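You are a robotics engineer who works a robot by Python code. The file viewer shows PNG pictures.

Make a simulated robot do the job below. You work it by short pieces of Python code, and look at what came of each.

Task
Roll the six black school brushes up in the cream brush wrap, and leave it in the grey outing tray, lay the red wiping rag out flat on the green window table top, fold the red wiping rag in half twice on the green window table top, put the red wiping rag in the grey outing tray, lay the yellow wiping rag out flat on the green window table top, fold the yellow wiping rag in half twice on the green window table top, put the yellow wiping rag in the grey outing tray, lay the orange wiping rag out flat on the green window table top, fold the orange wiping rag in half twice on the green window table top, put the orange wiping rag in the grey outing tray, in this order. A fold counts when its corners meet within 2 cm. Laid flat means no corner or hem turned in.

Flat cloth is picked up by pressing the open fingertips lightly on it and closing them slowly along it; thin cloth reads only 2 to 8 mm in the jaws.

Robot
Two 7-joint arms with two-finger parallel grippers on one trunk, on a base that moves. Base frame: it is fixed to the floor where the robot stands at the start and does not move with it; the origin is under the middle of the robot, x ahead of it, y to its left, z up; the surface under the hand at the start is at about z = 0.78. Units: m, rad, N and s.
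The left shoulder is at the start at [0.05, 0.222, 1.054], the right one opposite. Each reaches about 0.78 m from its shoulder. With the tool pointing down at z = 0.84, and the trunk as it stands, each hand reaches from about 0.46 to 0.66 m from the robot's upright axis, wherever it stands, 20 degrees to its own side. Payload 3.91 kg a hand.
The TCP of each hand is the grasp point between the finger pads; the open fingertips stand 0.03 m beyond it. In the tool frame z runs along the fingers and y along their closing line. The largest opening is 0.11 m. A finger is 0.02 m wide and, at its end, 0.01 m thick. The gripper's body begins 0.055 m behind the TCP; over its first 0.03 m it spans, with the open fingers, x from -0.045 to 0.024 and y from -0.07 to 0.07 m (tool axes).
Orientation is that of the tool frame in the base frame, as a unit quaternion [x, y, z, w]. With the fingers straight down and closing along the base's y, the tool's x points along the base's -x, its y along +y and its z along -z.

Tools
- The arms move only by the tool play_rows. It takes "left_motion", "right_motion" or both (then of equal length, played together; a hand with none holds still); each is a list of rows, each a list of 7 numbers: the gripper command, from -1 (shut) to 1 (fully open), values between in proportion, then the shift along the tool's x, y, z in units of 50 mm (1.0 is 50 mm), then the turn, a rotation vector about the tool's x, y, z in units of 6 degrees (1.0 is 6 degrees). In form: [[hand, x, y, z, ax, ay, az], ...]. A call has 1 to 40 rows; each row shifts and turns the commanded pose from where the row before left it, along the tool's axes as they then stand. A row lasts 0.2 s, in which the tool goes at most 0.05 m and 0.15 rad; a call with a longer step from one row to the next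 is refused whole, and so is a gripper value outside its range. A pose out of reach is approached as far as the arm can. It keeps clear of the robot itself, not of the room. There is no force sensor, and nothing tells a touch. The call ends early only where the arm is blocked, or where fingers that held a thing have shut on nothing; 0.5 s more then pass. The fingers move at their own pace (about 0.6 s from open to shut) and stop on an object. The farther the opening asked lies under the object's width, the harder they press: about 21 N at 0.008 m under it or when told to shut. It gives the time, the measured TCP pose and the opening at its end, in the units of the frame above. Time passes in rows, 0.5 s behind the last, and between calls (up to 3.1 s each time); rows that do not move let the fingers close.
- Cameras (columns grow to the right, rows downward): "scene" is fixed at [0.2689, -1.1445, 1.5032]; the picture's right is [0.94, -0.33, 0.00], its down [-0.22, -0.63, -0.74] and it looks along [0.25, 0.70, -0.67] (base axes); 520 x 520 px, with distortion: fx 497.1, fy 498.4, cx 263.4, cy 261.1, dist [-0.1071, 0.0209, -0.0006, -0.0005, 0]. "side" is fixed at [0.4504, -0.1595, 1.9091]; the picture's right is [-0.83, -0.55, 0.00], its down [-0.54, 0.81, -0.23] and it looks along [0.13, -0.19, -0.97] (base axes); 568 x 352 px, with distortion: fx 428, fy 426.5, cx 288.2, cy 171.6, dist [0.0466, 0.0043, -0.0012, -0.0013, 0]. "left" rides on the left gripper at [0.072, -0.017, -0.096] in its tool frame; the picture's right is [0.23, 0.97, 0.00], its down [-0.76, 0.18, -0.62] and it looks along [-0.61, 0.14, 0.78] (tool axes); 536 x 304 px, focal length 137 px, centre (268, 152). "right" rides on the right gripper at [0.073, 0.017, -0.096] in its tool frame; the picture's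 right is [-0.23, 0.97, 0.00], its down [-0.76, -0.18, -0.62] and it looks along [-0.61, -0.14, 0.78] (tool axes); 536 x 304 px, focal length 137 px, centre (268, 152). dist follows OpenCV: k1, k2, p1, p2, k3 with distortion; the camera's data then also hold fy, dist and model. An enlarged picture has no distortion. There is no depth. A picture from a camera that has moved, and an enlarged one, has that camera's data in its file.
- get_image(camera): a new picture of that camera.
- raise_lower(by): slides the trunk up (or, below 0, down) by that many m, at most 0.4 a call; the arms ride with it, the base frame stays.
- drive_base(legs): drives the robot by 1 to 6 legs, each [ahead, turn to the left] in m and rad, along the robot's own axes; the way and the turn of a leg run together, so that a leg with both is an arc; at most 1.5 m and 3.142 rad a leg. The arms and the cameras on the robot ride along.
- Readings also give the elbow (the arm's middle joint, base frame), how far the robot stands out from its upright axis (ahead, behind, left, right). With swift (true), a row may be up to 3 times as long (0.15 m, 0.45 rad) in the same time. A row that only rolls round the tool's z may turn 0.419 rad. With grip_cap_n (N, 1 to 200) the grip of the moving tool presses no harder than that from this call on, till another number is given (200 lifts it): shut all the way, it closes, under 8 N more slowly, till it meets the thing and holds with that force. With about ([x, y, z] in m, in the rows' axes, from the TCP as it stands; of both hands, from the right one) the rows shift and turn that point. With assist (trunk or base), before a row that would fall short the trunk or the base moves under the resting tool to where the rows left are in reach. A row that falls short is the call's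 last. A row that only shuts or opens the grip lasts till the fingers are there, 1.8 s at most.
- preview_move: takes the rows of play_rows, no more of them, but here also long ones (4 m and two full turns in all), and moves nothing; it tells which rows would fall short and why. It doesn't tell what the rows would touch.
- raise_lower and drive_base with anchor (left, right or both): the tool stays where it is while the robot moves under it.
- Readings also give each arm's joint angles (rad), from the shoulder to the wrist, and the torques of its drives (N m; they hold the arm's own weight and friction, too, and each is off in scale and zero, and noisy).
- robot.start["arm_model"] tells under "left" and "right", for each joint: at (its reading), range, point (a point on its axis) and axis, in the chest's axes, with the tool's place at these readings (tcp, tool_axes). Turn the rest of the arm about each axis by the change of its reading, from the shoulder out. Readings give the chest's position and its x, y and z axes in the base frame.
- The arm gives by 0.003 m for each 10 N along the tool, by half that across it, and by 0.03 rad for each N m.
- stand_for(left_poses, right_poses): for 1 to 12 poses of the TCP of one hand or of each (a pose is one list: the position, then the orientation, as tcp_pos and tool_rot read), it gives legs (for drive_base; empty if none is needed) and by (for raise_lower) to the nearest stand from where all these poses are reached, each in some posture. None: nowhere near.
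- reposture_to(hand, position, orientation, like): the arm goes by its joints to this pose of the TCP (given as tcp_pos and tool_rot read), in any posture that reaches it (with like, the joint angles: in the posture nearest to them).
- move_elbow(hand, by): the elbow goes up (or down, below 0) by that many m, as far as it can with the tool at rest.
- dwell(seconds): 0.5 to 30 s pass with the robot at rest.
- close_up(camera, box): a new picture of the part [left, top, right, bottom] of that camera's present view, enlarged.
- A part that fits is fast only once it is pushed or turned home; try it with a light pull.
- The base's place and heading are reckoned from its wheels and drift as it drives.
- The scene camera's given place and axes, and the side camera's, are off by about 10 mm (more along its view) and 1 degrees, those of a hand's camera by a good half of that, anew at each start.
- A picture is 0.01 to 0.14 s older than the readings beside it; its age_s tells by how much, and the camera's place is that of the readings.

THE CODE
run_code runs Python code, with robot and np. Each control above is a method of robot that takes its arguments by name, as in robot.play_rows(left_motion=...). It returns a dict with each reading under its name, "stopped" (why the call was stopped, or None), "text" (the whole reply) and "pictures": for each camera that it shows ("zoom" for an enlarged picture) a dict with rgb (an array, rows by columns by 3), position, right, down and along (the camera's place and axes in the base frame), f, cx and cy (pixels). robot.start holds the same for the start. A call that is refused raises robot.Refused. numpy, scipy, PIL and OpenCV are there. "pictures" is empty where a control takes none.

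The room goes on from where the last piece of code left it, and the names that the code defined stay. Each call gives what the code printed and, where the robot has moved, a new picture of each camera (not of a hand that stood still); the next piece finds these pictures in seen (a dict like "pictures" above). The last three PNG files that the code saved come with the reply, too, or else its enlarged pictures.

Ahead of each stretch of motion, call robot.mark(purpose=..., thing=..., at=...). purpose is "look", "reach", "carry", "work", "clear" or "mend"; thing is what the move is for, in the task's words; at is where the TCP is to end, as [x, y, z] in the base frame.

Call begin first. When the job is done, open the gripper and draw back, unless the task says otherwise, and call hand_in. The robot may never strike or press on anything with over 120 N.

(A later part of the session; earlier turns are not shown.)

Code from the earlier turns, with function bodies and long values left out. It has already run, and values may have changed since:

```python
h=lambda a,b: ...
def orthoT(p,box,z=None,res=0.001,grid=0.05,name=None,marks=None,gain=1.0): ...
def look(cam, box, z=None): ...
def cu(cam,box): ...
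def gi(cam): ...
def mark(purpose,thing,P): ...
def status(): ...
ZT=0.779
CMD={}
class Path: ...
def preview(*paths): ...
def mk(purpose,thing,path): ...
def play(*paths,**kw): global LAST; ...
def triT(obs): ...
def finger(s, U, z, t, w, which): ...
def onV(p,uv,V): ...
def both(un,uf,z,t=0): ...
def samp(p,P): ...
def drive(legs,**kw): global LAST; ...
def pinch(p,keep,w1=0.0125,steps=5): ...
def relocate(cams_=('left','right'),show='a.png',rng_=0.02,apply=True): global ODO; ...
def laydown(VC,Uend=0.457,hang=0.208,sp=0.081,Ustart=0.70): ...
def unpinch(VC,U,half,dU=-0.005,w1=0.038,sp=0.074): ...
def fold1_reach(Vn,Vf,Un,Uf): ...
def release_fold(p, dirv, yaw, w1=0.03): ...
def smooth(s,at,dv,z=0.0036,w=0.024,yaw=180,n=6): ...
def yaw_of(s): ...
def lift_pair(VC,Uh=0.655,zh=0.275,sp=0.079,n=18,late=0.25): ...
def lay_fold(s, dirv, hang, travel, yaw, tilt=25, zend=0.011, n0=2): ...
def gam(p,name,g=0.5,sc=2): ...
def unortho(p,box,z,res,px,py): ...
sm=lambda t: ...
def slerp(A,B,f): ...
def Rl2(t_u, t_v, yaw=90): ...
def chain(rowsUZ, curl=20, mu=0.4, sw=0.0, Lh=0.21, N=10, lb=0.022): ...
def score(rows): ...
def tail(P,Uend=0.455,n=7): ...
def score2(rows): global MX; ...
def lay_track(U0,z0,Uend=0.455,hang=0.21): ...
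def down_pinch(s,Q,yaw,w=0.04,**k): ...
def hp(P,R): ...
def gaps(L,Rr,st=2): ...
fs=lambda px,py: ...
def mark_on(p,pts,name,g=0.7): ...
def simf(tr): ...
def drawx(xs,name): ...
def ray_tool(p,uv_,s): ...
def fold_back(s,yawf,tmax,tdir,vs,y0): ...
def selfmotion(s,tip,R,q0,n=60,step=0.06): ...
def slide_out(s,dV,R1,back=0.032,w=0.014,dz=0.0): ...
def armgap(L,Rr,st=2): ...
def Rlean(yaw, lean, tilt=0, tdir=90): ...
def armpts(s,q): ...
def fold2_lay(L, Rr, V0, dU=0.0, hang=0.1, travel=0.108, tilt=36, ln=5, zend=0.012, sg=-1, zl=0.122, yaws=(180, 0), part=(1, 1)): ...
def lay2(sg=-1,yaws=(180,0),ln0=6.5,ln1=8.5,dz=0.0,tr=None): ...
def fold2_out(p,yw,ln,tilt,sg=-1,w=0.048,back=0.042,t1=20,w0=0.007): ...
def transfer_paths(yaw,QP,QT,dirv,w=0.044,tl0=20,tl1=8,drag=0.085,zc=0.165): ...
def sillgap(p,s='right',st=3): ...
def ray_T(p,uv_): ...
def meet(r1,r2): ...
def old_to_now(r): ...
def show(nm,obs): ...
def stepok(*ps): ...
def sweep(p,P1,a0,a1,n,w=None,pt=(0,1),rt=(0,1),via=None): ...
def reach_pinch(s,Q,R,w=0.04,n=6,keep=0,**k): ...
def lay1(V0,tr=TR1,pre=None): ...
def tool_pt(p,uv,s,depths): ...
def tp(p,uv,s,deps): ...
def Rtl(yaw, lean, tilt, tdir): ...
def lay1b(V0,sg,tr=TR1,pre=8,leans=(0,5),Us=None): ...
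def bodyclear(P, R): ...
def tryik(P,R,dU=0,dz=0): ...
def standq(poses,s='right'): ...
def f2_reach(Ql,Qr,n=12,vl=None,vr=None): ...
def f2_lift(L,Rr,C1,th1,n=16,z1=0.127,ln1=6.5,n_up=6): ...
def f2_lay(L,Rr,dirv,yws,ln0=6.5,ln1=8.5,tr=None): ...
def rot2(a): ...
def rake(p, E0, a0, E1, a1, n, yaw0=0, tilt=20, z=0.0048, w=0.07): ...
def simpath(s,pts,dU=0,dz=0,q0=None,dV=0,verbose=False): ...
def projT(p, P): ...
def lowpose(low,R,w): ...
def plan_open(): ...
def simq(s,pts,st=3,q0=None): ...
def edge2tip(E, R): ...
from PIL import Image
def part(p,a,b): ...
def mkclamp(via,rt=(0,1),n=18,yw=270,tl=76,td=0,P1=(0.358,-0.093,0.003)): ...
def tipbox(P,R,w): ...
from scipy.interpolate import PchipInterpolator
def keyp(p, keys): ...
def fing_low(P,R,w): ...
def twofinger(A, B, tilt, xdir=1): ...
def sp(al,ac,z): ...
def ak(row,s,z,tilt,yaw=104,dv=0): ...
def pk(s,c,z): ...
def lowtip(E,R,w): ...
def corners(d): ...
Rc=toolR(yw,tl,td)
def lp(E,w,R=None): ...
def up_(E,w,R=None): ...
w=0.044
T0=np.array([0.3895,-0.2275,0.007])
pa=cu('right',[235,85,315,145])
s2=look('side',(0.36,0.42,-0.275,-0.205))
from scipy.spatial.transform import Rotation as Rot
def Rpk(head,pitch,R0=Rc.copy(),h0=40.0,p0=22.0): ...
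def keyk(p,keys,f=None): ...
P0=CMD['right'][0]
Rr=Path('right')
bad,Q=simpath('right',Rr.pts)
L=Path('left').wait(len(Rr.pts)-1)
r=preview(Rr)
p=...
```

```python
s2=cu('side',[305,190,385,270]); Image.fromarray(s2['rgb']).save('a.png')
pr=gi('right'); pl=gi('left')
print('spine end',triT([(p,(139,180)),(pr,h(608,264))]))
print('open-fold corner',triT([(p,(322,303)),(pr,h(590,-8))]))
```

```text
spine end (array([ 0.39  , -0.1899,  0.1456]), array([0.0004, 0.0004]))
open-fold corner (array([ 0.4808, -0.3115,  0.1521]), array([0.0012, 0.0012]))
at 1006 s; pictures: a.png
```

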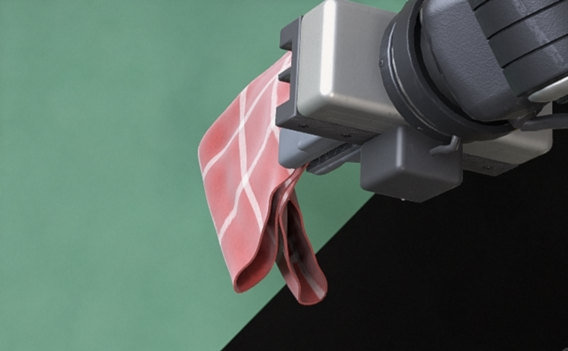

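```python
mark('carry','red wiping rag',np.array([0.62,-0.225,0.21]))
r=drive([[0.17,0]])
print(relocate())
status()
```

```text
chest [ 0.149  -0.2087  1.0496] heading 0.5 None
points 189 inliers 171 ODO [ 0.0041  0.0031 -0.0069] -> [ 0.0044  0.0067 -0.014 ]
None
left tcp [0.562  0.0359 0.922 ] tip [0.5705 0.0209 0.8975] z [ 0.29 -0.5  -0.82] yaw 137.4 w 0.0406 q [ 2.13  1.34 -2.09  2.08  1.93 -0.96 -0.18] tq [7.11, -3.56, 5.45, -0.35, 0.03, 0.63, -0.11] elb z 1.087
right tcp [ 0.6144 -0.2355  1.0168] tip [ 0.618  -0.2252  0.9888] z [ 0.12  0.34 -0.93] yaw -50.7 w 0.0043 q [ 1.52  0.38 -1.    1.6  -1.6   1.75  2.12] tq [13.85, 0.42, 5.92, 0.58, 0.03, -0.34, 0.07] elb z 1.045
t 1007.8 stopped None chest [ 0.1485 -0.2052  1.0496]
at 1008 s; pictures: scene, right, left, side, a.png
```

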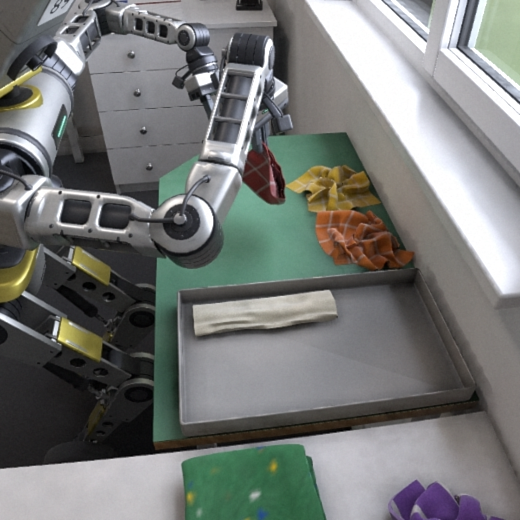

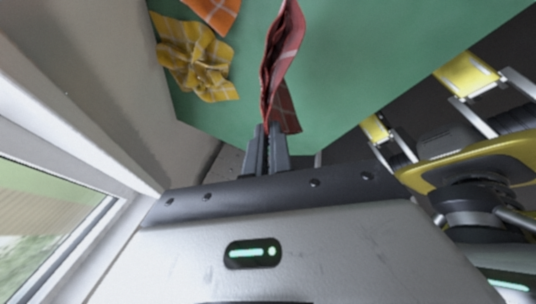

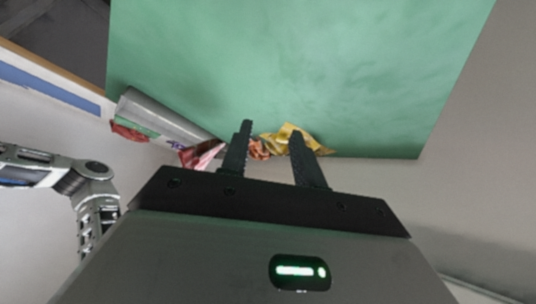

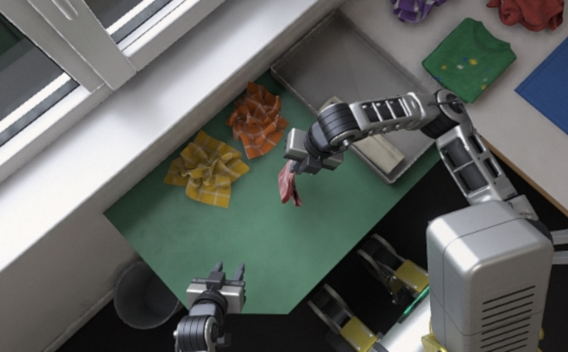

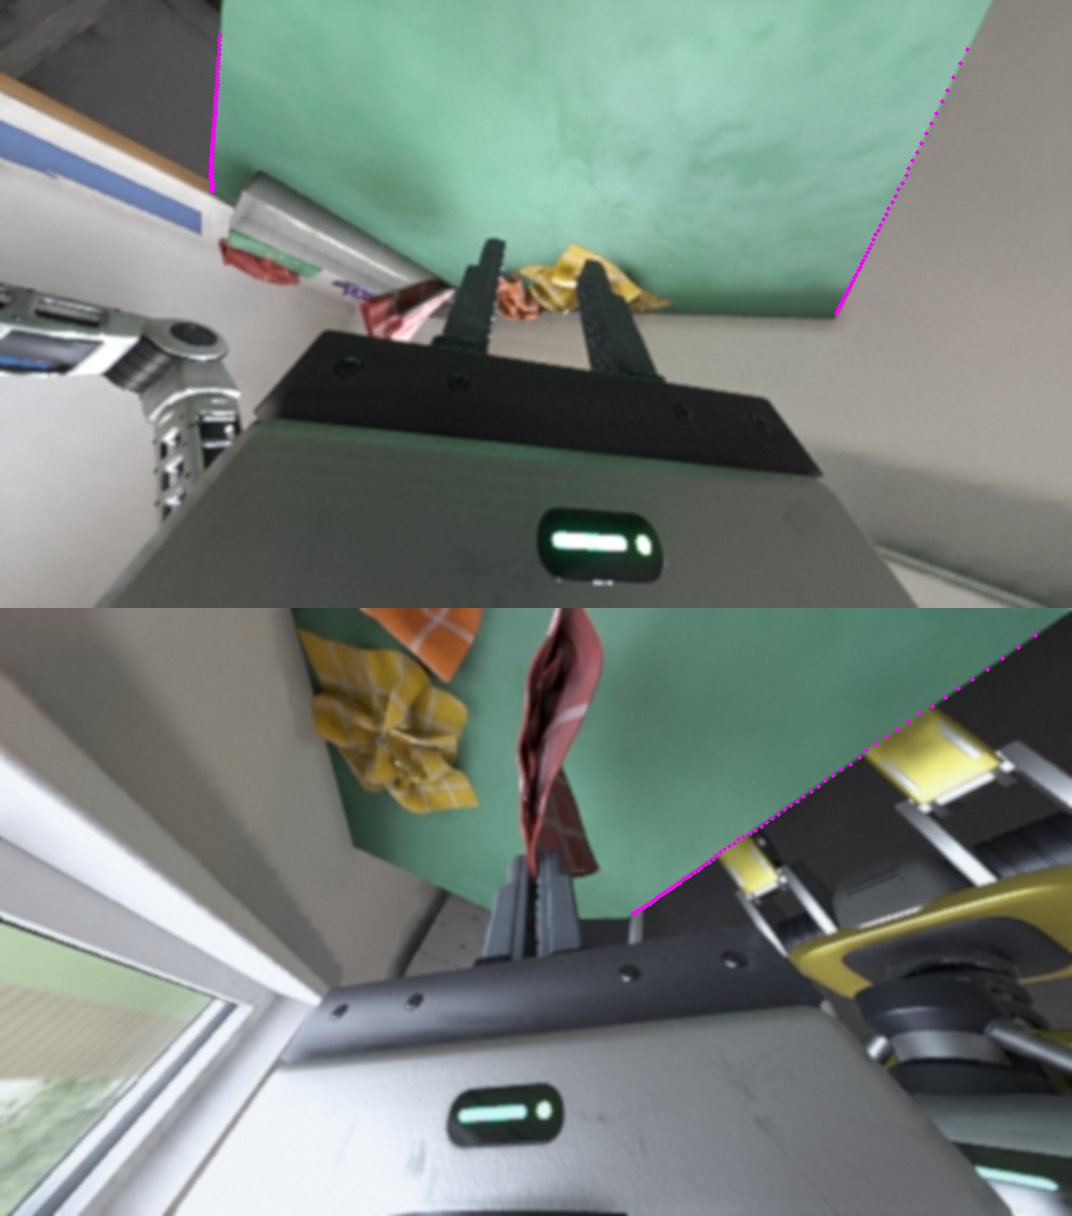

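```python
print(CMD['right'][0],CMD['right'][2],CMD['left'][0])
def Rbk(head,pitch,bank=17):
    hA=head+bank; k=np.array([-np.sin(np.radians(hA)),np.cos(np.radians(hA)),0])
    return Rot.from_rotvec(k*np.radians(pitch)).as_matrix()@Rpk(head,0)
def handpts(P,R,w=0.005):
    b=[P+R@np.array([a,b_,-c]) for a in(-0.045,0.024) for b_ in(-0.07,0.07) for c in(0.085,0.125)]
    cam=P+R@np.array([0.083,0.017,-0.137])
    return np.array(b),cam
def keyb(p,keys):
    K=np.array(keys,float); f_=PchipInterpolator(K[:,0],K[:,1:],axis=0)
    for i in range(1,int(K[-1,0])+1):
        k=f_(i); p.add(k[:3].copy(),Rbk(k[3],k[4],k[5]),float(k[6]))
    return p
P0=CMD['right'][0]
Rr=Path('right')
keys=[(0,*P0,30,73,0,0),(4,0.63,-0.29,0.212,15,70,4,0),(9,0.685,-0.45,0.208,-16,66,11,0),(13,0.755,-0.545,0.19,-35,62,16,0),(17,0.785,-0.57,0.155,-40,60,17,0)]
keyb(Rr,keys)
n1=len(Rr.pts)
keys2=[(0,0.785,-0.57,0.155,-40,60,17,0),(2,0.783,-0.569,0.135,-40,60,17,0),(5,0.762,-0.558,0.108,-40,57,16,0),(8,0.733,-0.545,0.078,-40,54,12,0),(11,0.708,-0.535,0.05,-40,51,7,0),(14,0.695,-0.53,0.03,-40,49,3,0)]
keyb(Rr,keys2)
bad,Q=simpath('right',Rr.pts); print(bad,stepok(Rr),np.round(Q[n1-1],2),np.round(Q[-1],2))
sillgap(Rr)
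for P_,R_,w_ in Rr.pts[n1-1::2]:
    b,cam=handpts(P_,R_); i=np.argmin(b[:,2]); print(np.round(P_,3),'low body',np.round(b[i],3),'cam',np.round(cam,3),'maxU',np.round(b[np.argmax(b[:,0])],3))
r=preview(Rr); print(r['text'][:100])
p=cu('scene',[290,270,370,350]); s2=look('side',(0.66,0.80,-0.53,-0.39))
Image.fromarray(p['rgb']).save('a.png'); Image.fromarray(s2['rgb']).save('b.png')
```

```text
[ 0.618  -0.2252  0.2098] 0.0 [0.5705 0.0209 0.1185]
max step 0.106 0.036
[] True [ 1.49  0.73 -1.15  1.2  -2.18  1.57  2.25] [ 1.06  1.05 -1.2   1.91 -2.51  1.32  2.95]
sill/wall [(0, 168, 226), (3, 180, 238), (6, 173, 231), (9, 147, 204), (12, 89, 148), (15, 52, 114), (18, 42, 104), (21, 62, 121), (24, 104, 155), (27, 148, 191), (30, 179, 214), (31, 186, 219)] [ 1.06  1.05 -1.2   1.91 -2.51  1.32  2.95]
[ 0.785 -0.57   0.155] low body [ 0.705 -0.49   0.191] cam [ 0.684 -0.61   0.274] maxU [ 0.822 -0.525  0.259]
[ 0.783 -0.569  0.135] low body [ 0.703 -0.489  0.171] cam [ 0.682 -0.609  0.254] maxU [ 0.82  -0.524  0.239]
[ 0.771 -0.562  0.117] low body [ 0.69  -0.482  0.15 ] cam [ 0.666 -0.602  0.233] maxU [ 0.805 -0.517  0.222]
[ 0.753 -0.554  0.098] low body [ 0.672 -0.472  0.128] cam [ 0.643 -0.592  0.209] maxU [ 0.783 -0.509  0.204]
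[ 0.733 -0.545  0.078] low body [ 0.652 -0.462  0.106] cam [ 0.616 -0.584  0.182] maxU [ 0.759 -0.503  0.186]
[ 0.715 -0.538  0.059] low body [ 0.607 -0.517  0.083] cam [ 0.592 -0.576  0.155] maxU [ 0.736 -0.499  0.169]
[ 0.703 -0.533  0.043] low body [ 0.594 -0.51   0.062] cam [ 0.575 -0.57   0.133] maxU [ 0.719 -0.497  0.155]
[ 0.695 -0.53   0.03 ] low body [ 0.586 -0.506  0.046] cam [ 0.563 -0.567  0.115] maxU [ 0.707 -0.496  0.143]
31 rows: every row is in reach
every row is in reach
at 1009 s; pictures: scene, side, a.png, b.png
```

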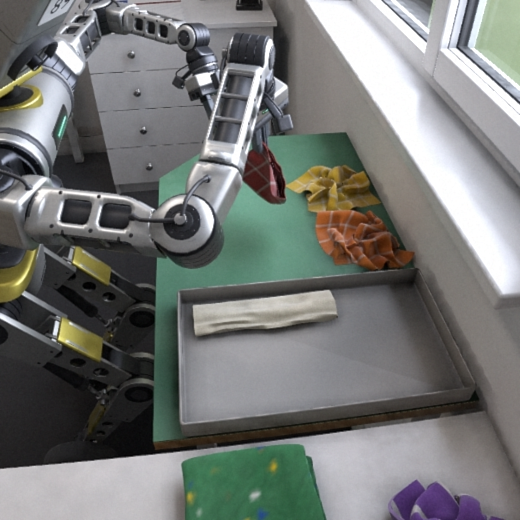

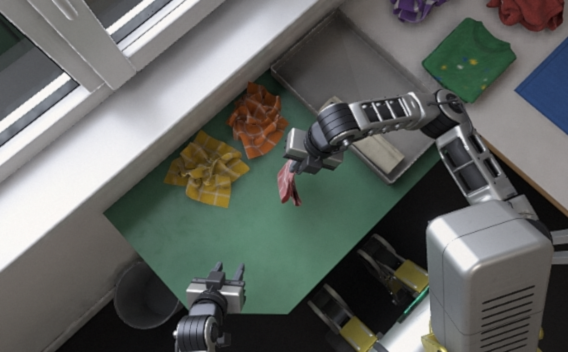

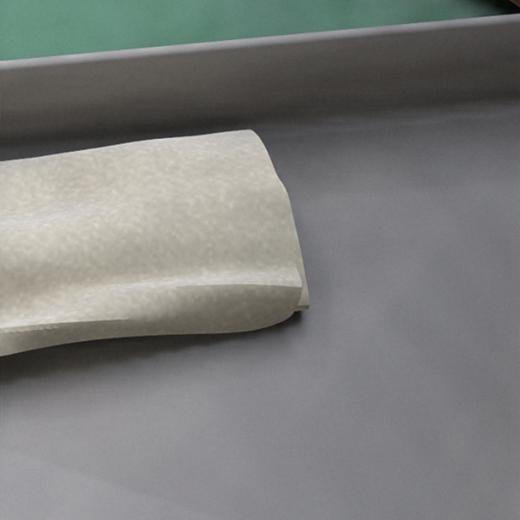

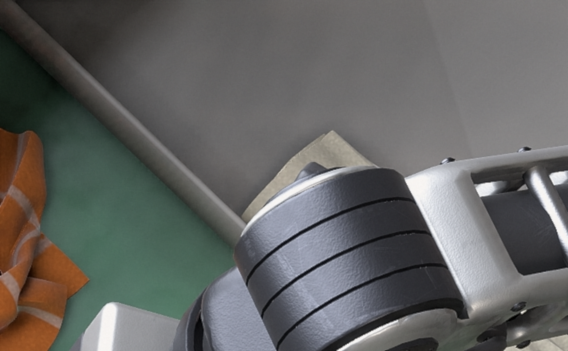

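```python
Rall=Rr
R1=part(Rall,0,n1)
mk('carry','red wiping rag',Rall); play(R1)
p=cu('scene',[290,210,470,390]); Image.fromarray(p['rgb']).save('c.png')
s2=look('side',(0.68,0.92,-0.70,-0.46)); Image.fromarray(s2['rgb']).save('b.png')
pr=gi('right'); gam(pr,'a.png',0.7,2)
```

```text
right tip [ 0.7839 -0.5697  0.155 ] err mm [-1.1  0.3 -0. ] rot err [0.  0.1 0. ] w 0.0043 q [ 1.48  0.74 -1.13  1.21 -2.18  1.58  2.25] tq [14.52, 1.03, 5.65, 1.98]
at 1013 s; pictures: scene, right, side, c.png, b.png, a.png
```

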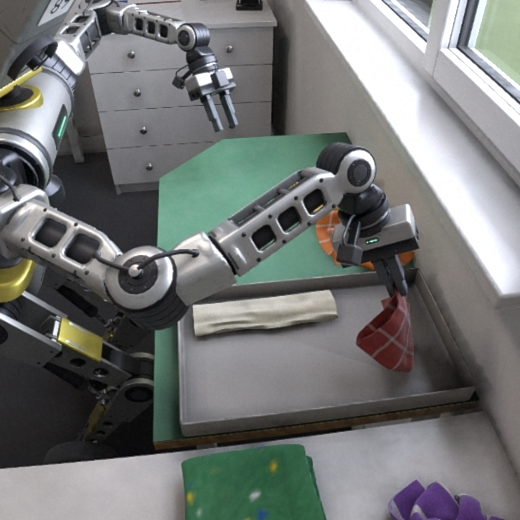

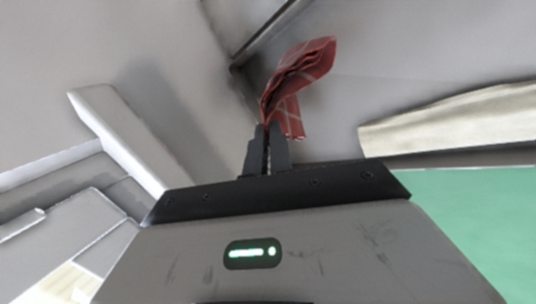

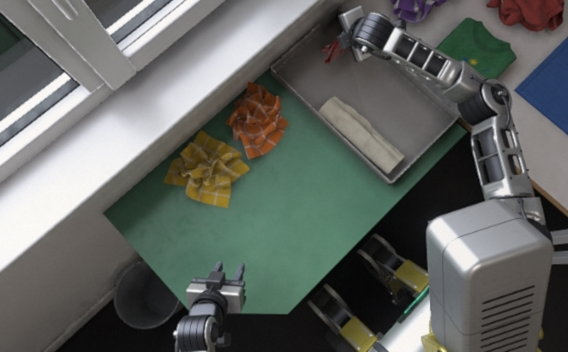

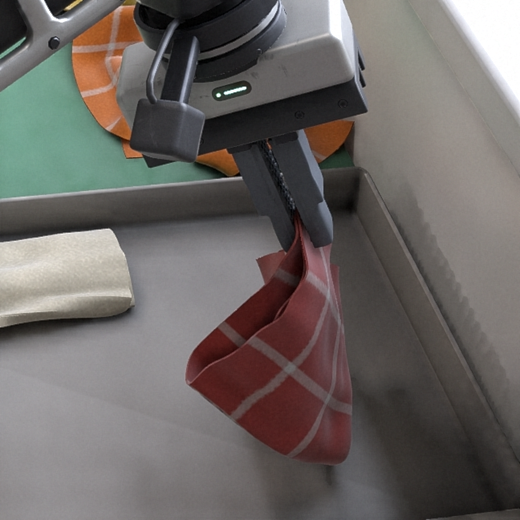

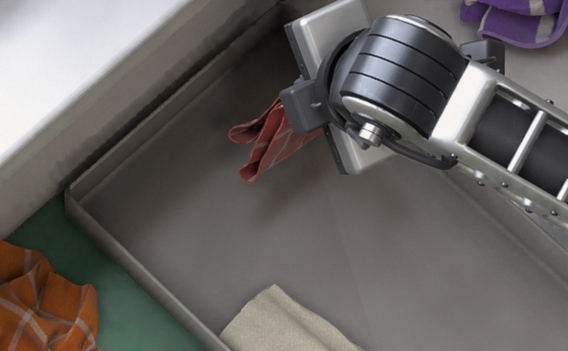

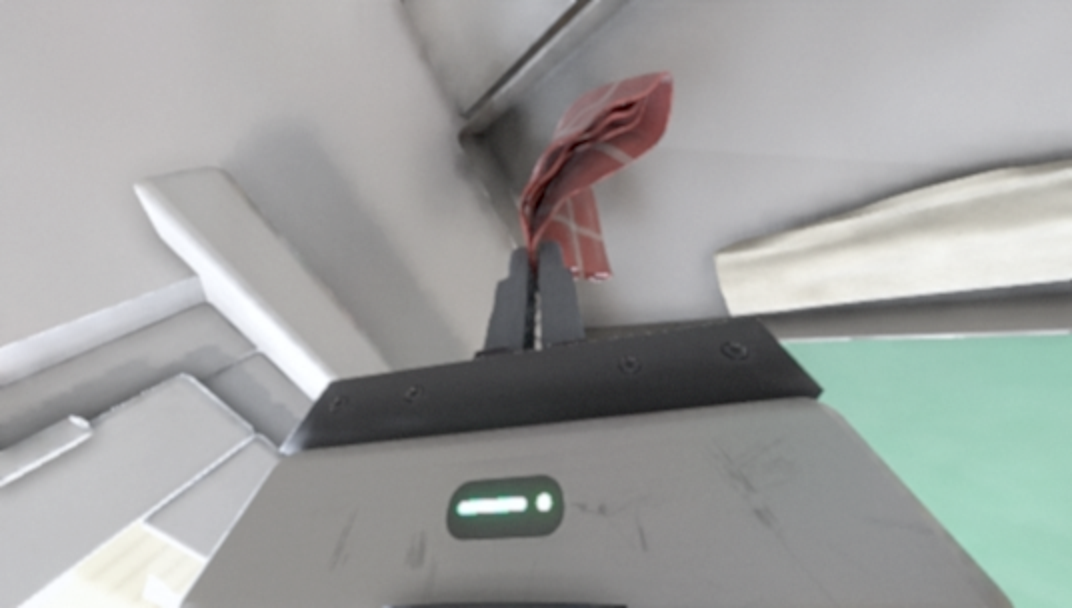

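```python
pz=cu('right',[245,25,355,150]); Image.fromarray(pz['rgb']).save('a.png')
A_=triT([(p,(187,378)),(pr,h(668,76))]); print('open-fold',A_)
B1=triT([(p,(257,259)),(s2,(247,180)),(pr,h(608,274))]); print('lower spine end',B1)
B2=triT([(p,(338,266)),(s2,(232,137)),(pr,h(573,276))]); print('upper spine end',B2)
o,d=ray_T(p,(343,461)); T=CMD['right'][0]
for t in np.linspace(0.75,1.0,11):
    X=o+t*d; print(np.round(X,3),round(np.linalg.norm(X-T),3),round(np.linalg.norm(X-A_[0]),3),round(np.linalg.norm(X-B1[0]),3))
```

```text
open-fold (array([ 0.7131, -0.6171,  0.1074]), array([0.0004, 0.0004]))
lower spine end (array([ 0.791 , -0.5156,  0.0753]), array([0.0026, 0.0013, 0.0025]))
upper spine end (array([ 0.8266, -0.5287,  0.0808]), array([0.0061, 0.0021, 0.0069]))
[ 0.78  -0.673  0.102] 0.116 0.087 0.16
[ 0.789 -0.661  0.082] 0.117 0.091 0.146
[ 0.798 -0.649  0.062] 0.123 0.101 0.134
[ 0.806 -0.636  0.042] 0.133 0.116 0.126
[ 0.815 -0.624  0.022] 0.147 0.133 0.123
[ 0.824 -0.612  0.002] 0.163 0.153 0.125
[ 0.833 -0.6   -0.018] 0.182 0.174 0.132
[ 0.842 -0.587 -0.038] 0.202 0.196 0.143
[ 0.851 -0.575 -0.058] 0.223 0.219 0.157
[ 0.859 -0.563 -0.078] 0.244 0.242 0.174
[ 0.868 -0.551 -0.097] 0.267 0.265 0.192
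at 1013 s; pictures: a.png
```

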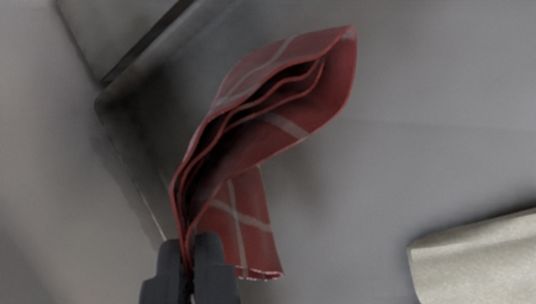

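```python
Rr=Path('right')
keyb(Rr,[(0,0.785,-0.57,0.155,-40,60,17,0),(4,0.757,-0.59,0.172,-40,76,8,0),(8,0.738,-0.61,0.175,-40,92,0,0)])
bad,Q=simpath('right',Rr.pts); print(bad,stepok(Rr),np.round(Q[-1],2)); sillgap(Rr)
print([np.round(handpts(*x)[0][:,0].max(),3) for x in Rr.pts])
r=preview(Rr); print(r['text'][:100])
if 'every row' in r['text'] and not bad:
    mk('carry','red wiping rag',Rr); play(Rr)
    p=cu('scene',[290,230,450,390]); Image.fromarray(p['rgb']).save('c.png')
    s2=look('side',(0.64,0.88,-0.72,-0.48)); Image.fromarray(s2['rgb']).save('b.png')
    pr=gi('right'); gam(pr,'a.png',0.7,2)
```

```text
max step 0.084 0.011
[] True [ 1.63  0.65 -0.98  0.57 -1.86  1.84  2.08]
sill/wall [(0, 42, 104), (3, 48, 110), (6, 54, 116), (8, 58, 120)] [ 1.63  0.65 -0.98  0.57 -1.86  1.84  2.08]
[np.float64(0.822), np.float64(0.82), np.float64(0.819), np.float64(0.817), np.float64(0.816), np.float64(0.815), np.float64(0.813), np.float64(0.812), np.float64(0.81)]
8 rows: every row is in reach
every row is in reach
right tip [ 0.7365 -0.6104  0.1744] err mm [-1.5 -0.4 -0.6] rot err [ 0.1  0.  -0.2] w 0.0043 q [ 1.62  0.66 -0.97  0.59 -1.85  1.84  2.09] tq [15.72, -0.77, 3.46, 3.33]
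at 1016 s; pictures: scene, right, side, c.png, b.png, a.png
```

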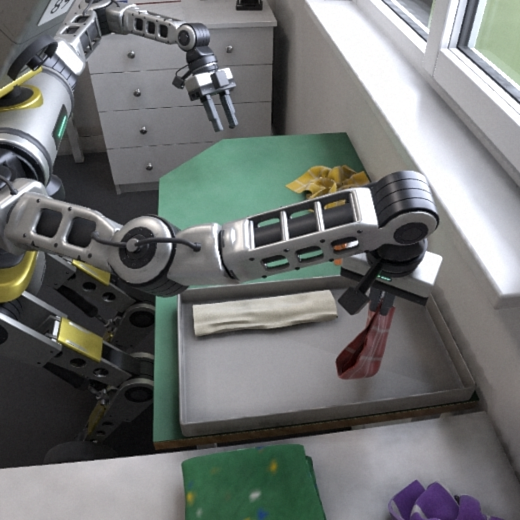

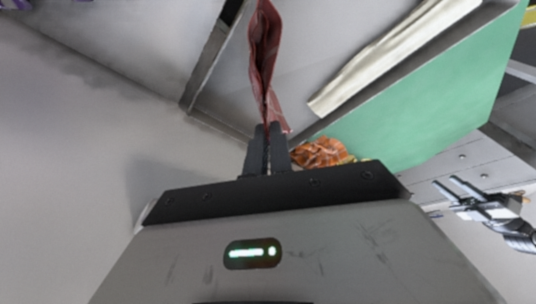

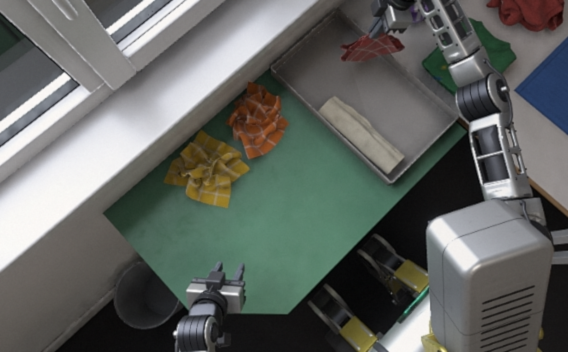

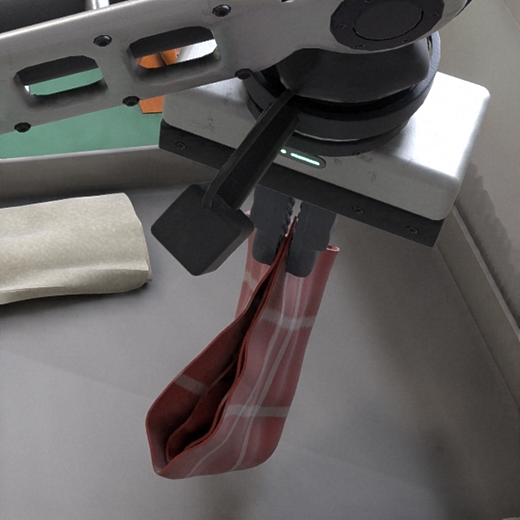

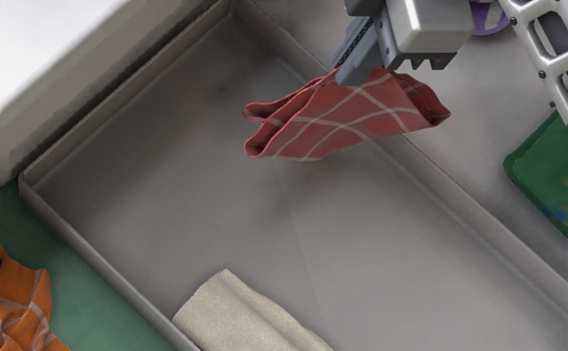

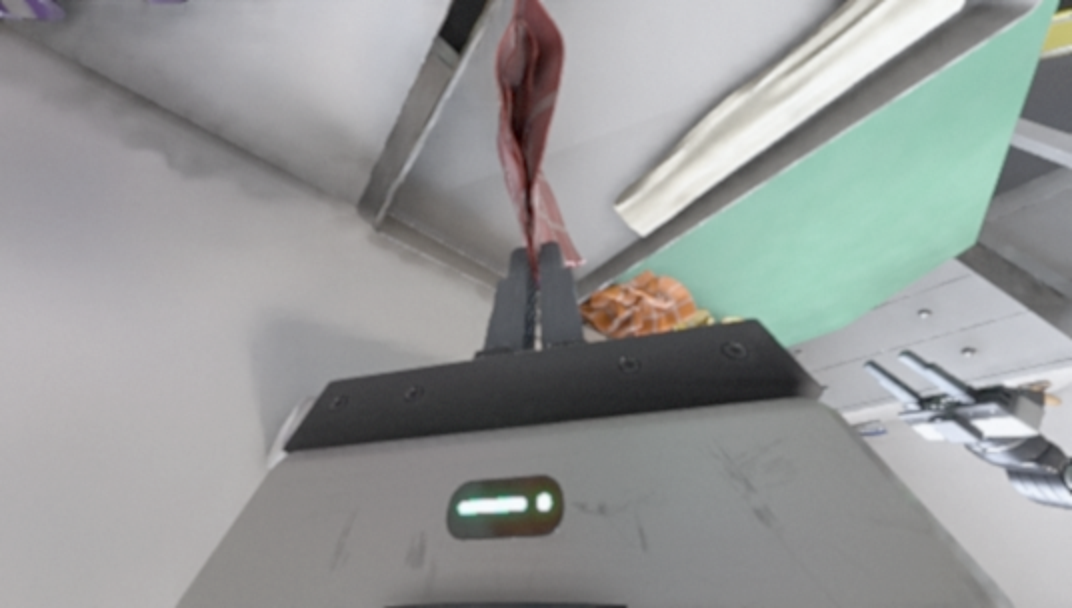

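```python
print('A',triT([(p,(163,477)),(s2,(451,117))])); print('B',triT([(p,(335,247)),(s2,(246,110))]))
d_=np.array([-np.cos(np.radians(-35)),-np.sin(np.radians(-35))]); F0=np.array([0.738,-0.612])
def lk(row,s,z,pitch,bank=0): q=F0+s*d_; return (row,q[0],q[1],z,-40,pitch,bank,0)
Rr=Path('right')
keyb(Rr,[(0,0.738,-0.61,0.175,-40,92,0,0),lk(3,0.008,0.15,90),lk(6,0.03,0.124,85),lk(9,0.058,0.099,77)])
bad,Q=simpath('right',Rr.pts); print(bad,stepok(Rr))
mk('carry','red wiping rag',Rr); play(Rr)
p=cu('scene',[270,250,430,410]); Image.fromarray(p['rgb']).save('c.png')
s2=look('side',(0.60,0.84,-0.72,-0.48)); Image.fromarray(s2['rgb']).save('b.png')
pr=gi('right'); gam(pr,'a.png',0.7,2)
```

```text
A (array([ 0.6728, -0.678 ,  0.1118]), array([0.0022, 0.0022]))
B (array([ 0.79  , -0.5609,  0.1132]), array([0.0007, 0.0007]))
max step 0.053 0.014
[] True
right tip [ 0.6888 -0.5785  0.0988] err mm [-1.7  0.2 -0.2] rot err [ 0.3  0.2 -0.1] w 0.0043 q [ 1.2   1.04 -0.92  1.51 -1.85  1.57  2.52] tq [12.27, 2.88, 6.33, 1.46]
at 1018 s; pictures: scene, right, side, c.png, b.png, a.png
```

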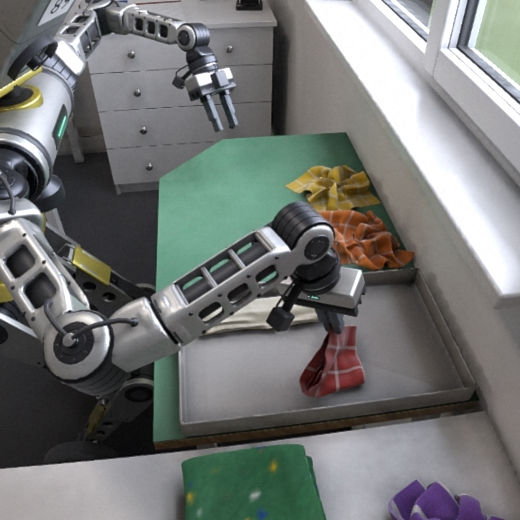

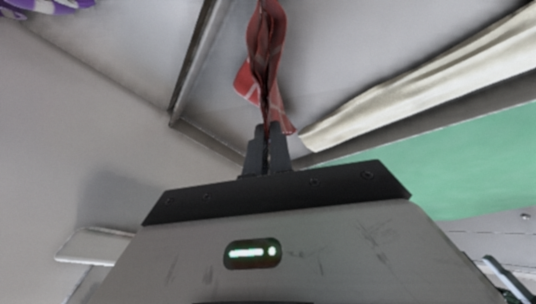

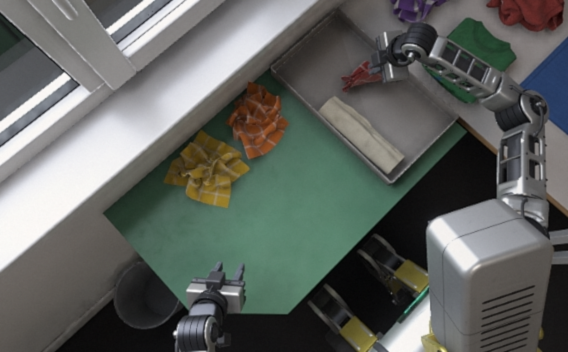

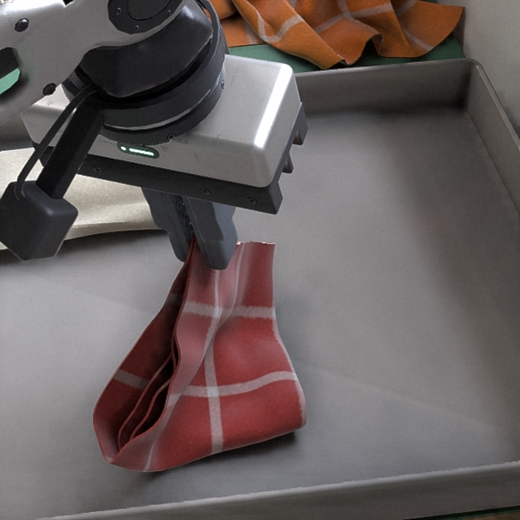

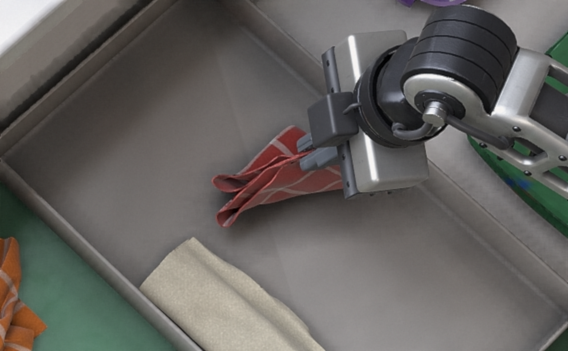

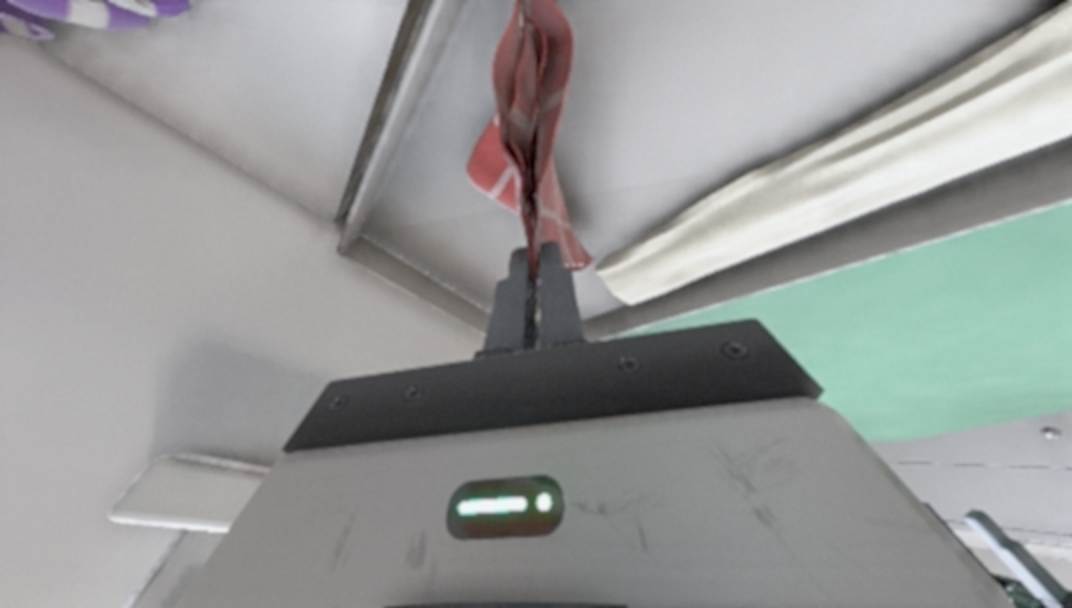

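```python
Rr=Path('right')
keyb(Rr,[lk(0,0.058,0.099,77),lk(3,0.086,0.076,70),lk(6,0.113,0.054,62),lk(10,0.139,0.033,53)])
bad,Q=simpath('right',Rr.pts); print(bad,stepok(Rr),np.round(Q[-1],2))
b,cam=handpts(*Rr.pts[-1]); print(np.round(b[np.argsort(b[:,2])[:3]],3))
r=preview(Rr); print(r['text'][:100])
if 'every row' in r['text']:
    mk('carry','red wiping rag',Rr); play(Rr)
    p=cu('scene',[250,280,390,420]); Image.fromarray(p['rgb']).save('c.png')
    s2=look('side',(0.56,0.80,-0.70,-0.46)); Image.fromarray(s2['rgb']).save('b.png')
    pr=gi('right'); gam(pr,'a.png',0.7,2)
```

```text
max step 0.048 0.013
[] True [ 0.67  1.17 -0.79  2.18 -2.49  1.41  2.96]
[[ 0.516 -0.507  0.054]
 [ 0.547 -0.447  0.063]
 [ 0.492 -0.5    0.085]]
10 rows: every row is in reach
every row is in reach
right tip [ 0.6227 -0.5322  0.0329] err mm [-1.5  0.1 -0.1] rot err [ 0.  -0.1  0. ] w 0.0043 q [ 0.76  1.21 -0.9   2.18 -2.47  1.38  3.  ] tq [7.87, 5.86, 5.9, 2.3]
at 1021 s; pictures: scene, right, side, c.png, b.png, a.png
```

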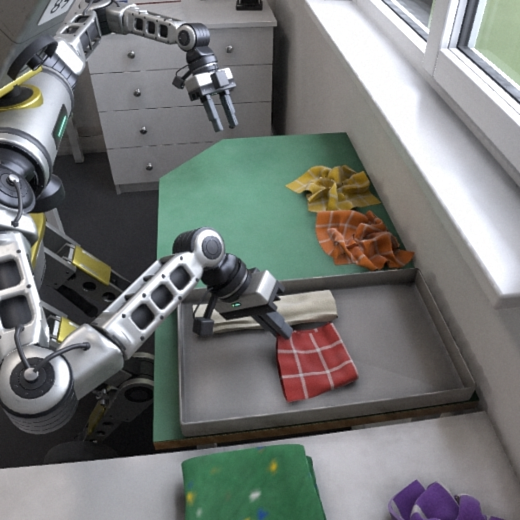

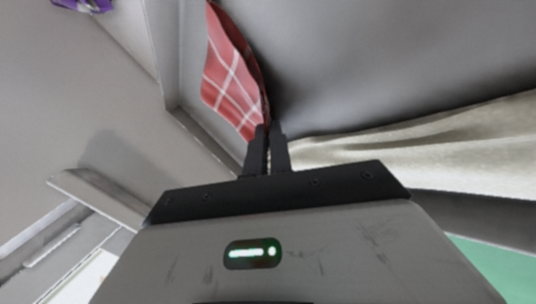

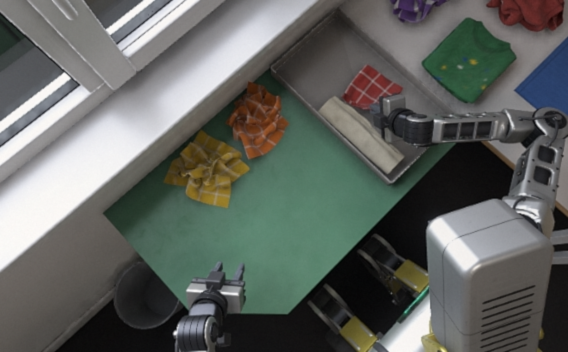

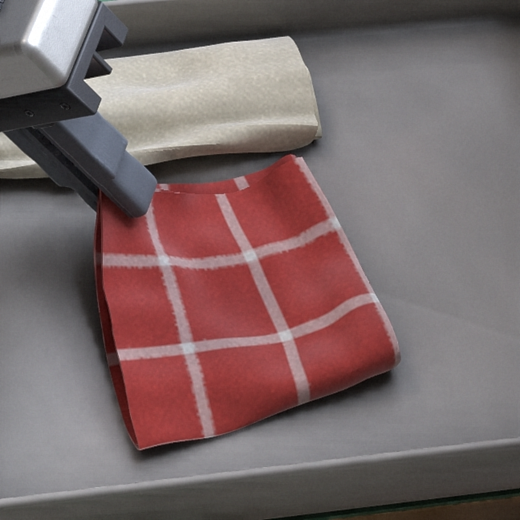

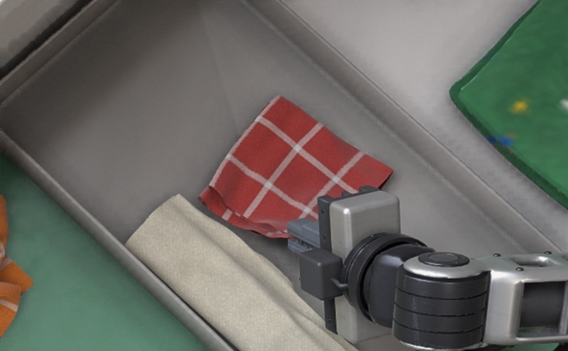

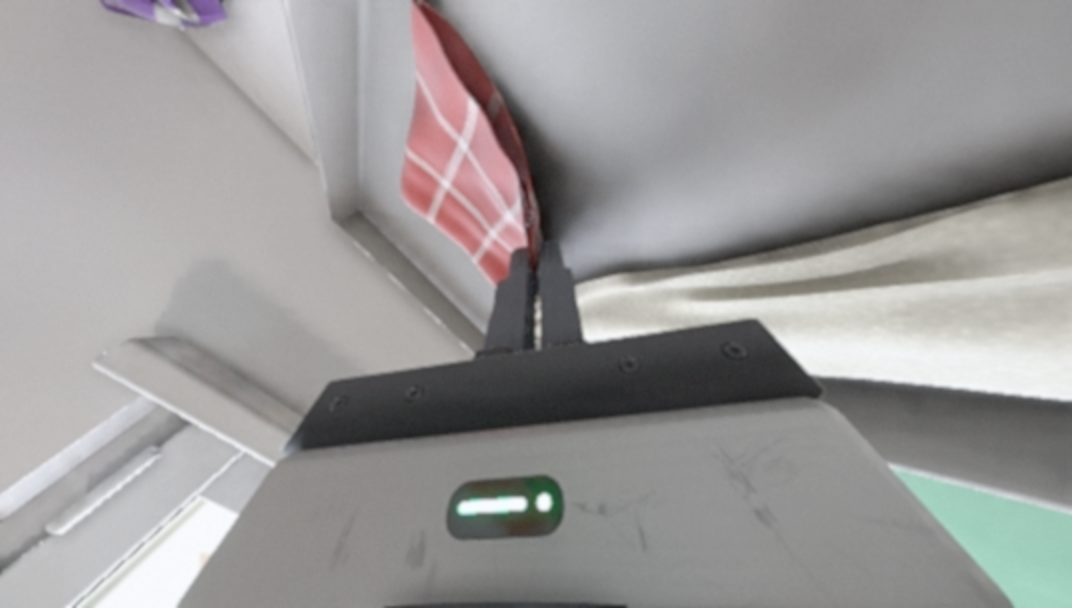

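```python
P0,R0,_=CMD['right']; z0=R0[:,2]
Rr=Path('right').add(P0,R0,0.016).add(P0-0.003*z0,R0,0.026)
Rr.to(P0-0.022*z0+np.r_[0.008*d_,0],R0,0.03,n=3)
Rr.to(P0+np.array([-0.01,0.0,0.055]),Rbk(-25,58,0),0.05,n=4)
bad,Q=simpath('right',Rr.pts); print(bad,stepok(Rr),np.round(Q[-1],2))
mk('clear','red wiping rag',Rr); play(Rr)
p=cu('scene',[255,305,365,415]); Image.fromarray(p['rgb']).save('c.png')
s2=look('side',(0.56,0.80,-0.70,-0.46)); orthoT(s2,(0.56,0.80,-0.70,-0.46),z=ZT+0.012,res=0.0005,grid=0.02,name='b.png')
pr=cu('right',[210,60,330,150]); gam(pr,'a.png',0.7,1)
```

```text
max step 0.085 0.013
[] True [ 0.67  1.29 -0.56  2.16 -2.08  1.35  2.58]
right tip [ 0.6127 -0.5326  0.0879] err mm [-1.5 -0.3 -0.1] rot err [ 0.1 -0.2 -0.2] w 0.0499 q [ 0.76  1.33 -0.68  2.17 -2.07  1.31  2.62] tq [7.91, 5.65, 6.32, 1.14]
at 1023 s; pictures: scene, right, side, c.png, b.png, a.png
```

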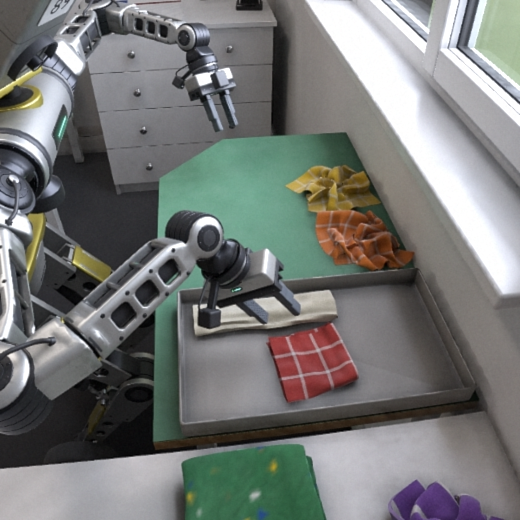

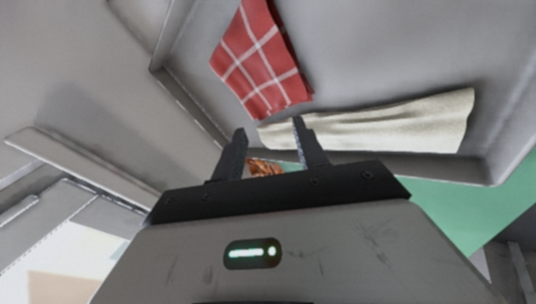

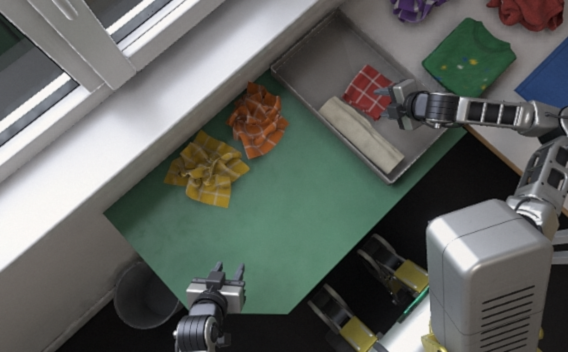

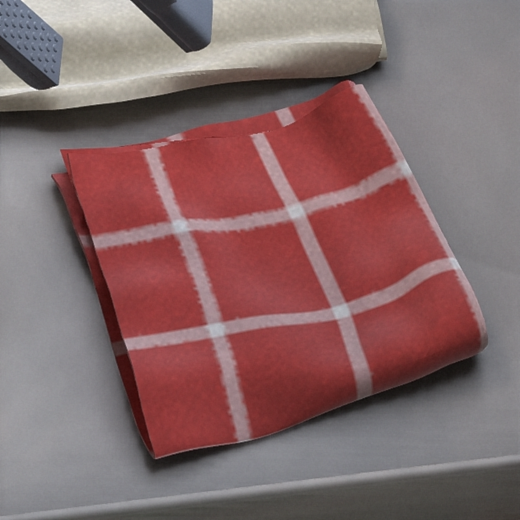

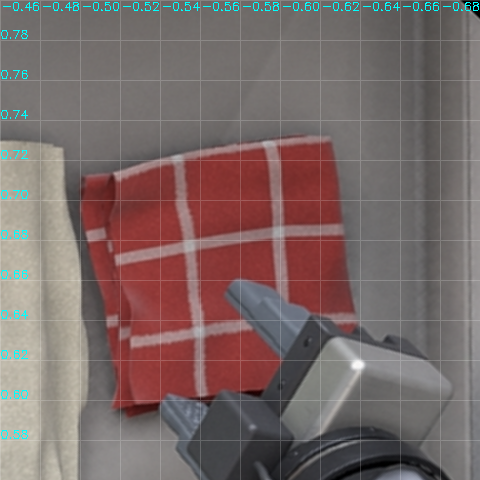

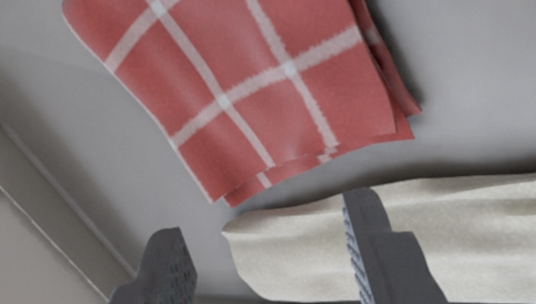

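```python
p=cu('scene',[260,328,284,352]); gam(p,'a.png',0.7,1)
s2=look('side',(0.575,0.625,-0.545,-0.495)); gam(s2,'b.png',0.7,1)
pr=cu('right',[290,80,326,108]); gam(pr,'c.png',0.7,1)
```

```text
at 1023 s; pictures: a.png, b.png, c.png
```

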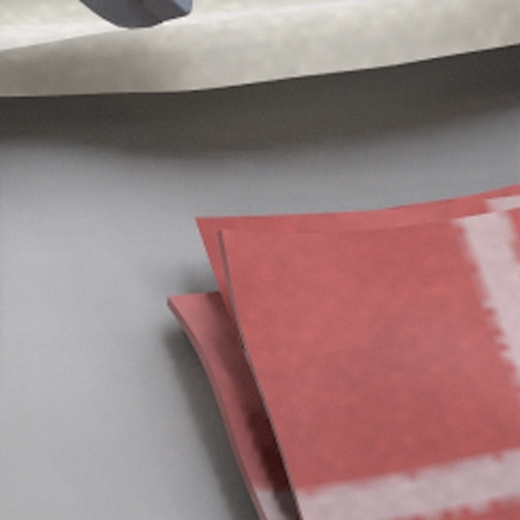

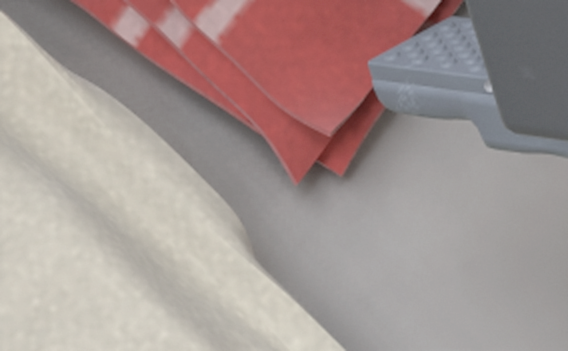

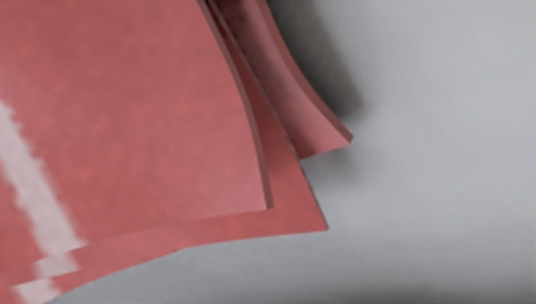

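```python
C=corners({'c1':[(p,(221,231)),(s2,(331,135)),(pr,(270,208))],'c2':[(p,(197,219)),(s2,(297,183)),(pr,(328,229))],'c4':[(p,(169,300)),(s2,(342,177)),(pr,(351,139))]})
p=cu('scene',[315,312,345,342]); gam(p,'a.png',0.7,1)
s2=look('side',(0.685,0.735,-0.535,-0.485)); gam(s2,'b.png',0.7,1)
pr=cu('right',[240,104,276,132]); gam(pr,'c.png',0.7,1)
```

```text
c1 [ 0.5975 -0.5246  0.0188] [0.0003 0.0001 0.0003]
c2 [ 0.596  -0.5163  0.0106] [0.0002 0.0003 0.0005]
c4 [ 0.5916 -0.525   0.007 ] [0.0003 0.0001 0.0004]
{'c1c2': (12, 8), 'c1c4': (13, 6), 'c2c4': (10, 10)}
at 1023 s; pictures: a.png, b.png, c.png
```

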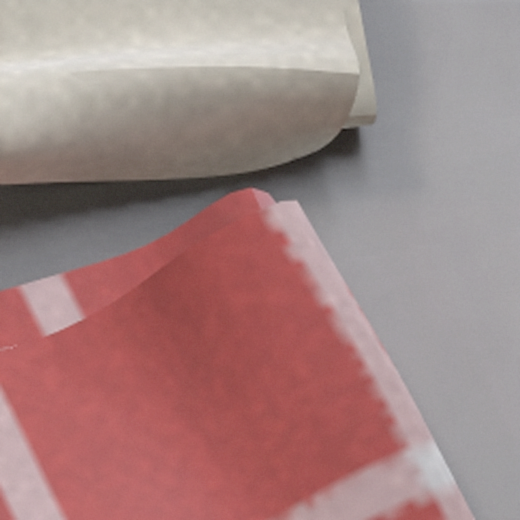

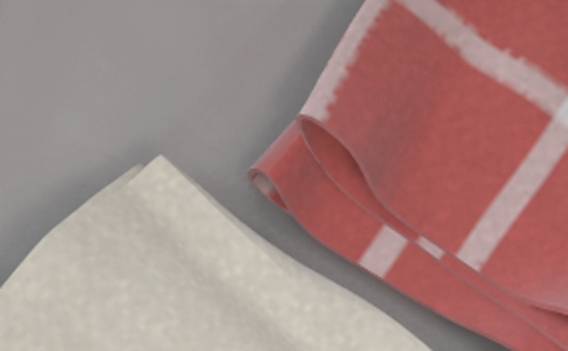

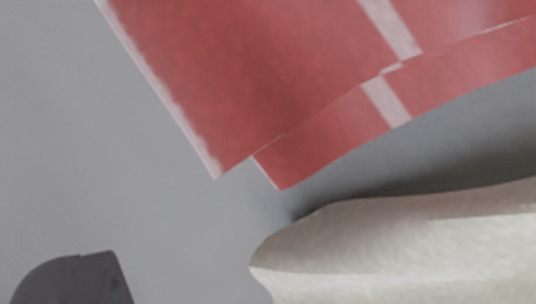

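```python
print(triT([(p,(290,201)),(s2,(301,115)),(pr,(216,179))])[0],triT([(p,(252,188)),(s2,(251,174)),(pr,(280,190))])[0])
A=np.array([0.675,-0.607,0.0085]); B=np.array([0.667,-0.537,0.0085])
P,R,w=twofinger(A,B,22); print(P,w)
Rr=Path('right').to(P+np.array([-0.004,0,0.03]),R,w,n=16,via=[np.array([0.64,-0.555,0.085])]).to(P,R,w,n=4).wait(1)
n1=len(Rr.pts)
A2=np.array([0.828,-0.620,0.0085]); B2=np.array([0.827,-0.5495,0.0085])
P2,R2,w2=twofinger(A2,B2,30); print(P2,w2)
Rr.to(P2,R2,w,n=12)
bad,Q=simpath('right',Rr.pts); print(bad,stepok(Rr),np.round(Q[n1],2),np.round(Q[-1],2)); sillgap(Rr)
print([np.round(min(f[1] for f in fing_low(*x)),4) for x in Rr.pts])
r=preview(Rr); print(r['text'][:100])
```

```text
[ 0.7105 -0.5112  0.0255] [ 0.7104 -0.5002  0.0146]
[ 0.6802 -0.5709  0.0122] 0.060455659815234104
[ 0.8362 -0.5846  0.0135] 0.06050709184188496
max step 0.122 0.017
[] True [ 0.95  1.07 -0.91  1.6  -1.97  1.31  0.32] [ 1.2   0.63 -0.94  0.81 -2.1   1.13  0.06]
sill/wall [(0, 233, 291), (3, 224, 281), (6, 205, 261), (9, 174, 233), (12, 151, 208), (15, 146, 199), (18, 146, 190), (21, 149, 188), (24, 125, 163), (27, 90, 122), (30, 61, 81), (33, 46, 56)] [ 1.2   0.63 -0.94  0.81 -2.1   1.13  0.06]
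[np.float64(0.0677), np.float64(0.0675), np.float64(0.0672), np.float64(0.0665), np.float64(0.0646), np.float64(0.0624), np.float64(0.0598), np.float64(0.0569), np.float64(0.0537), np.float64(0.0506), np.float64(0.0475), np.float64(0.0446), np.float64(0.0422), np.float64(0.0403), np.float64(0.039), np.float64(0.0384), np.float64(0.0385), np.float64(0.0327), np.float64(0.0235), np.float64(0.0143), np.float64(0.0085), np.float64(0.0085), np.float64(0.0085), np.float64(0.0085), np.float64(0.0085), np.float64(0.0084), np.float64(0.0084), np.float64(0.0084), np.float64(0.0084), np.float64(0.0084), np.float64(0.0084), np.float64(0.0085), np.float64(0.0085), np.float64(0.0085)]
33 rows: every row is in reach
every row is in reach
at 1023 s; pictures: scene, side
```

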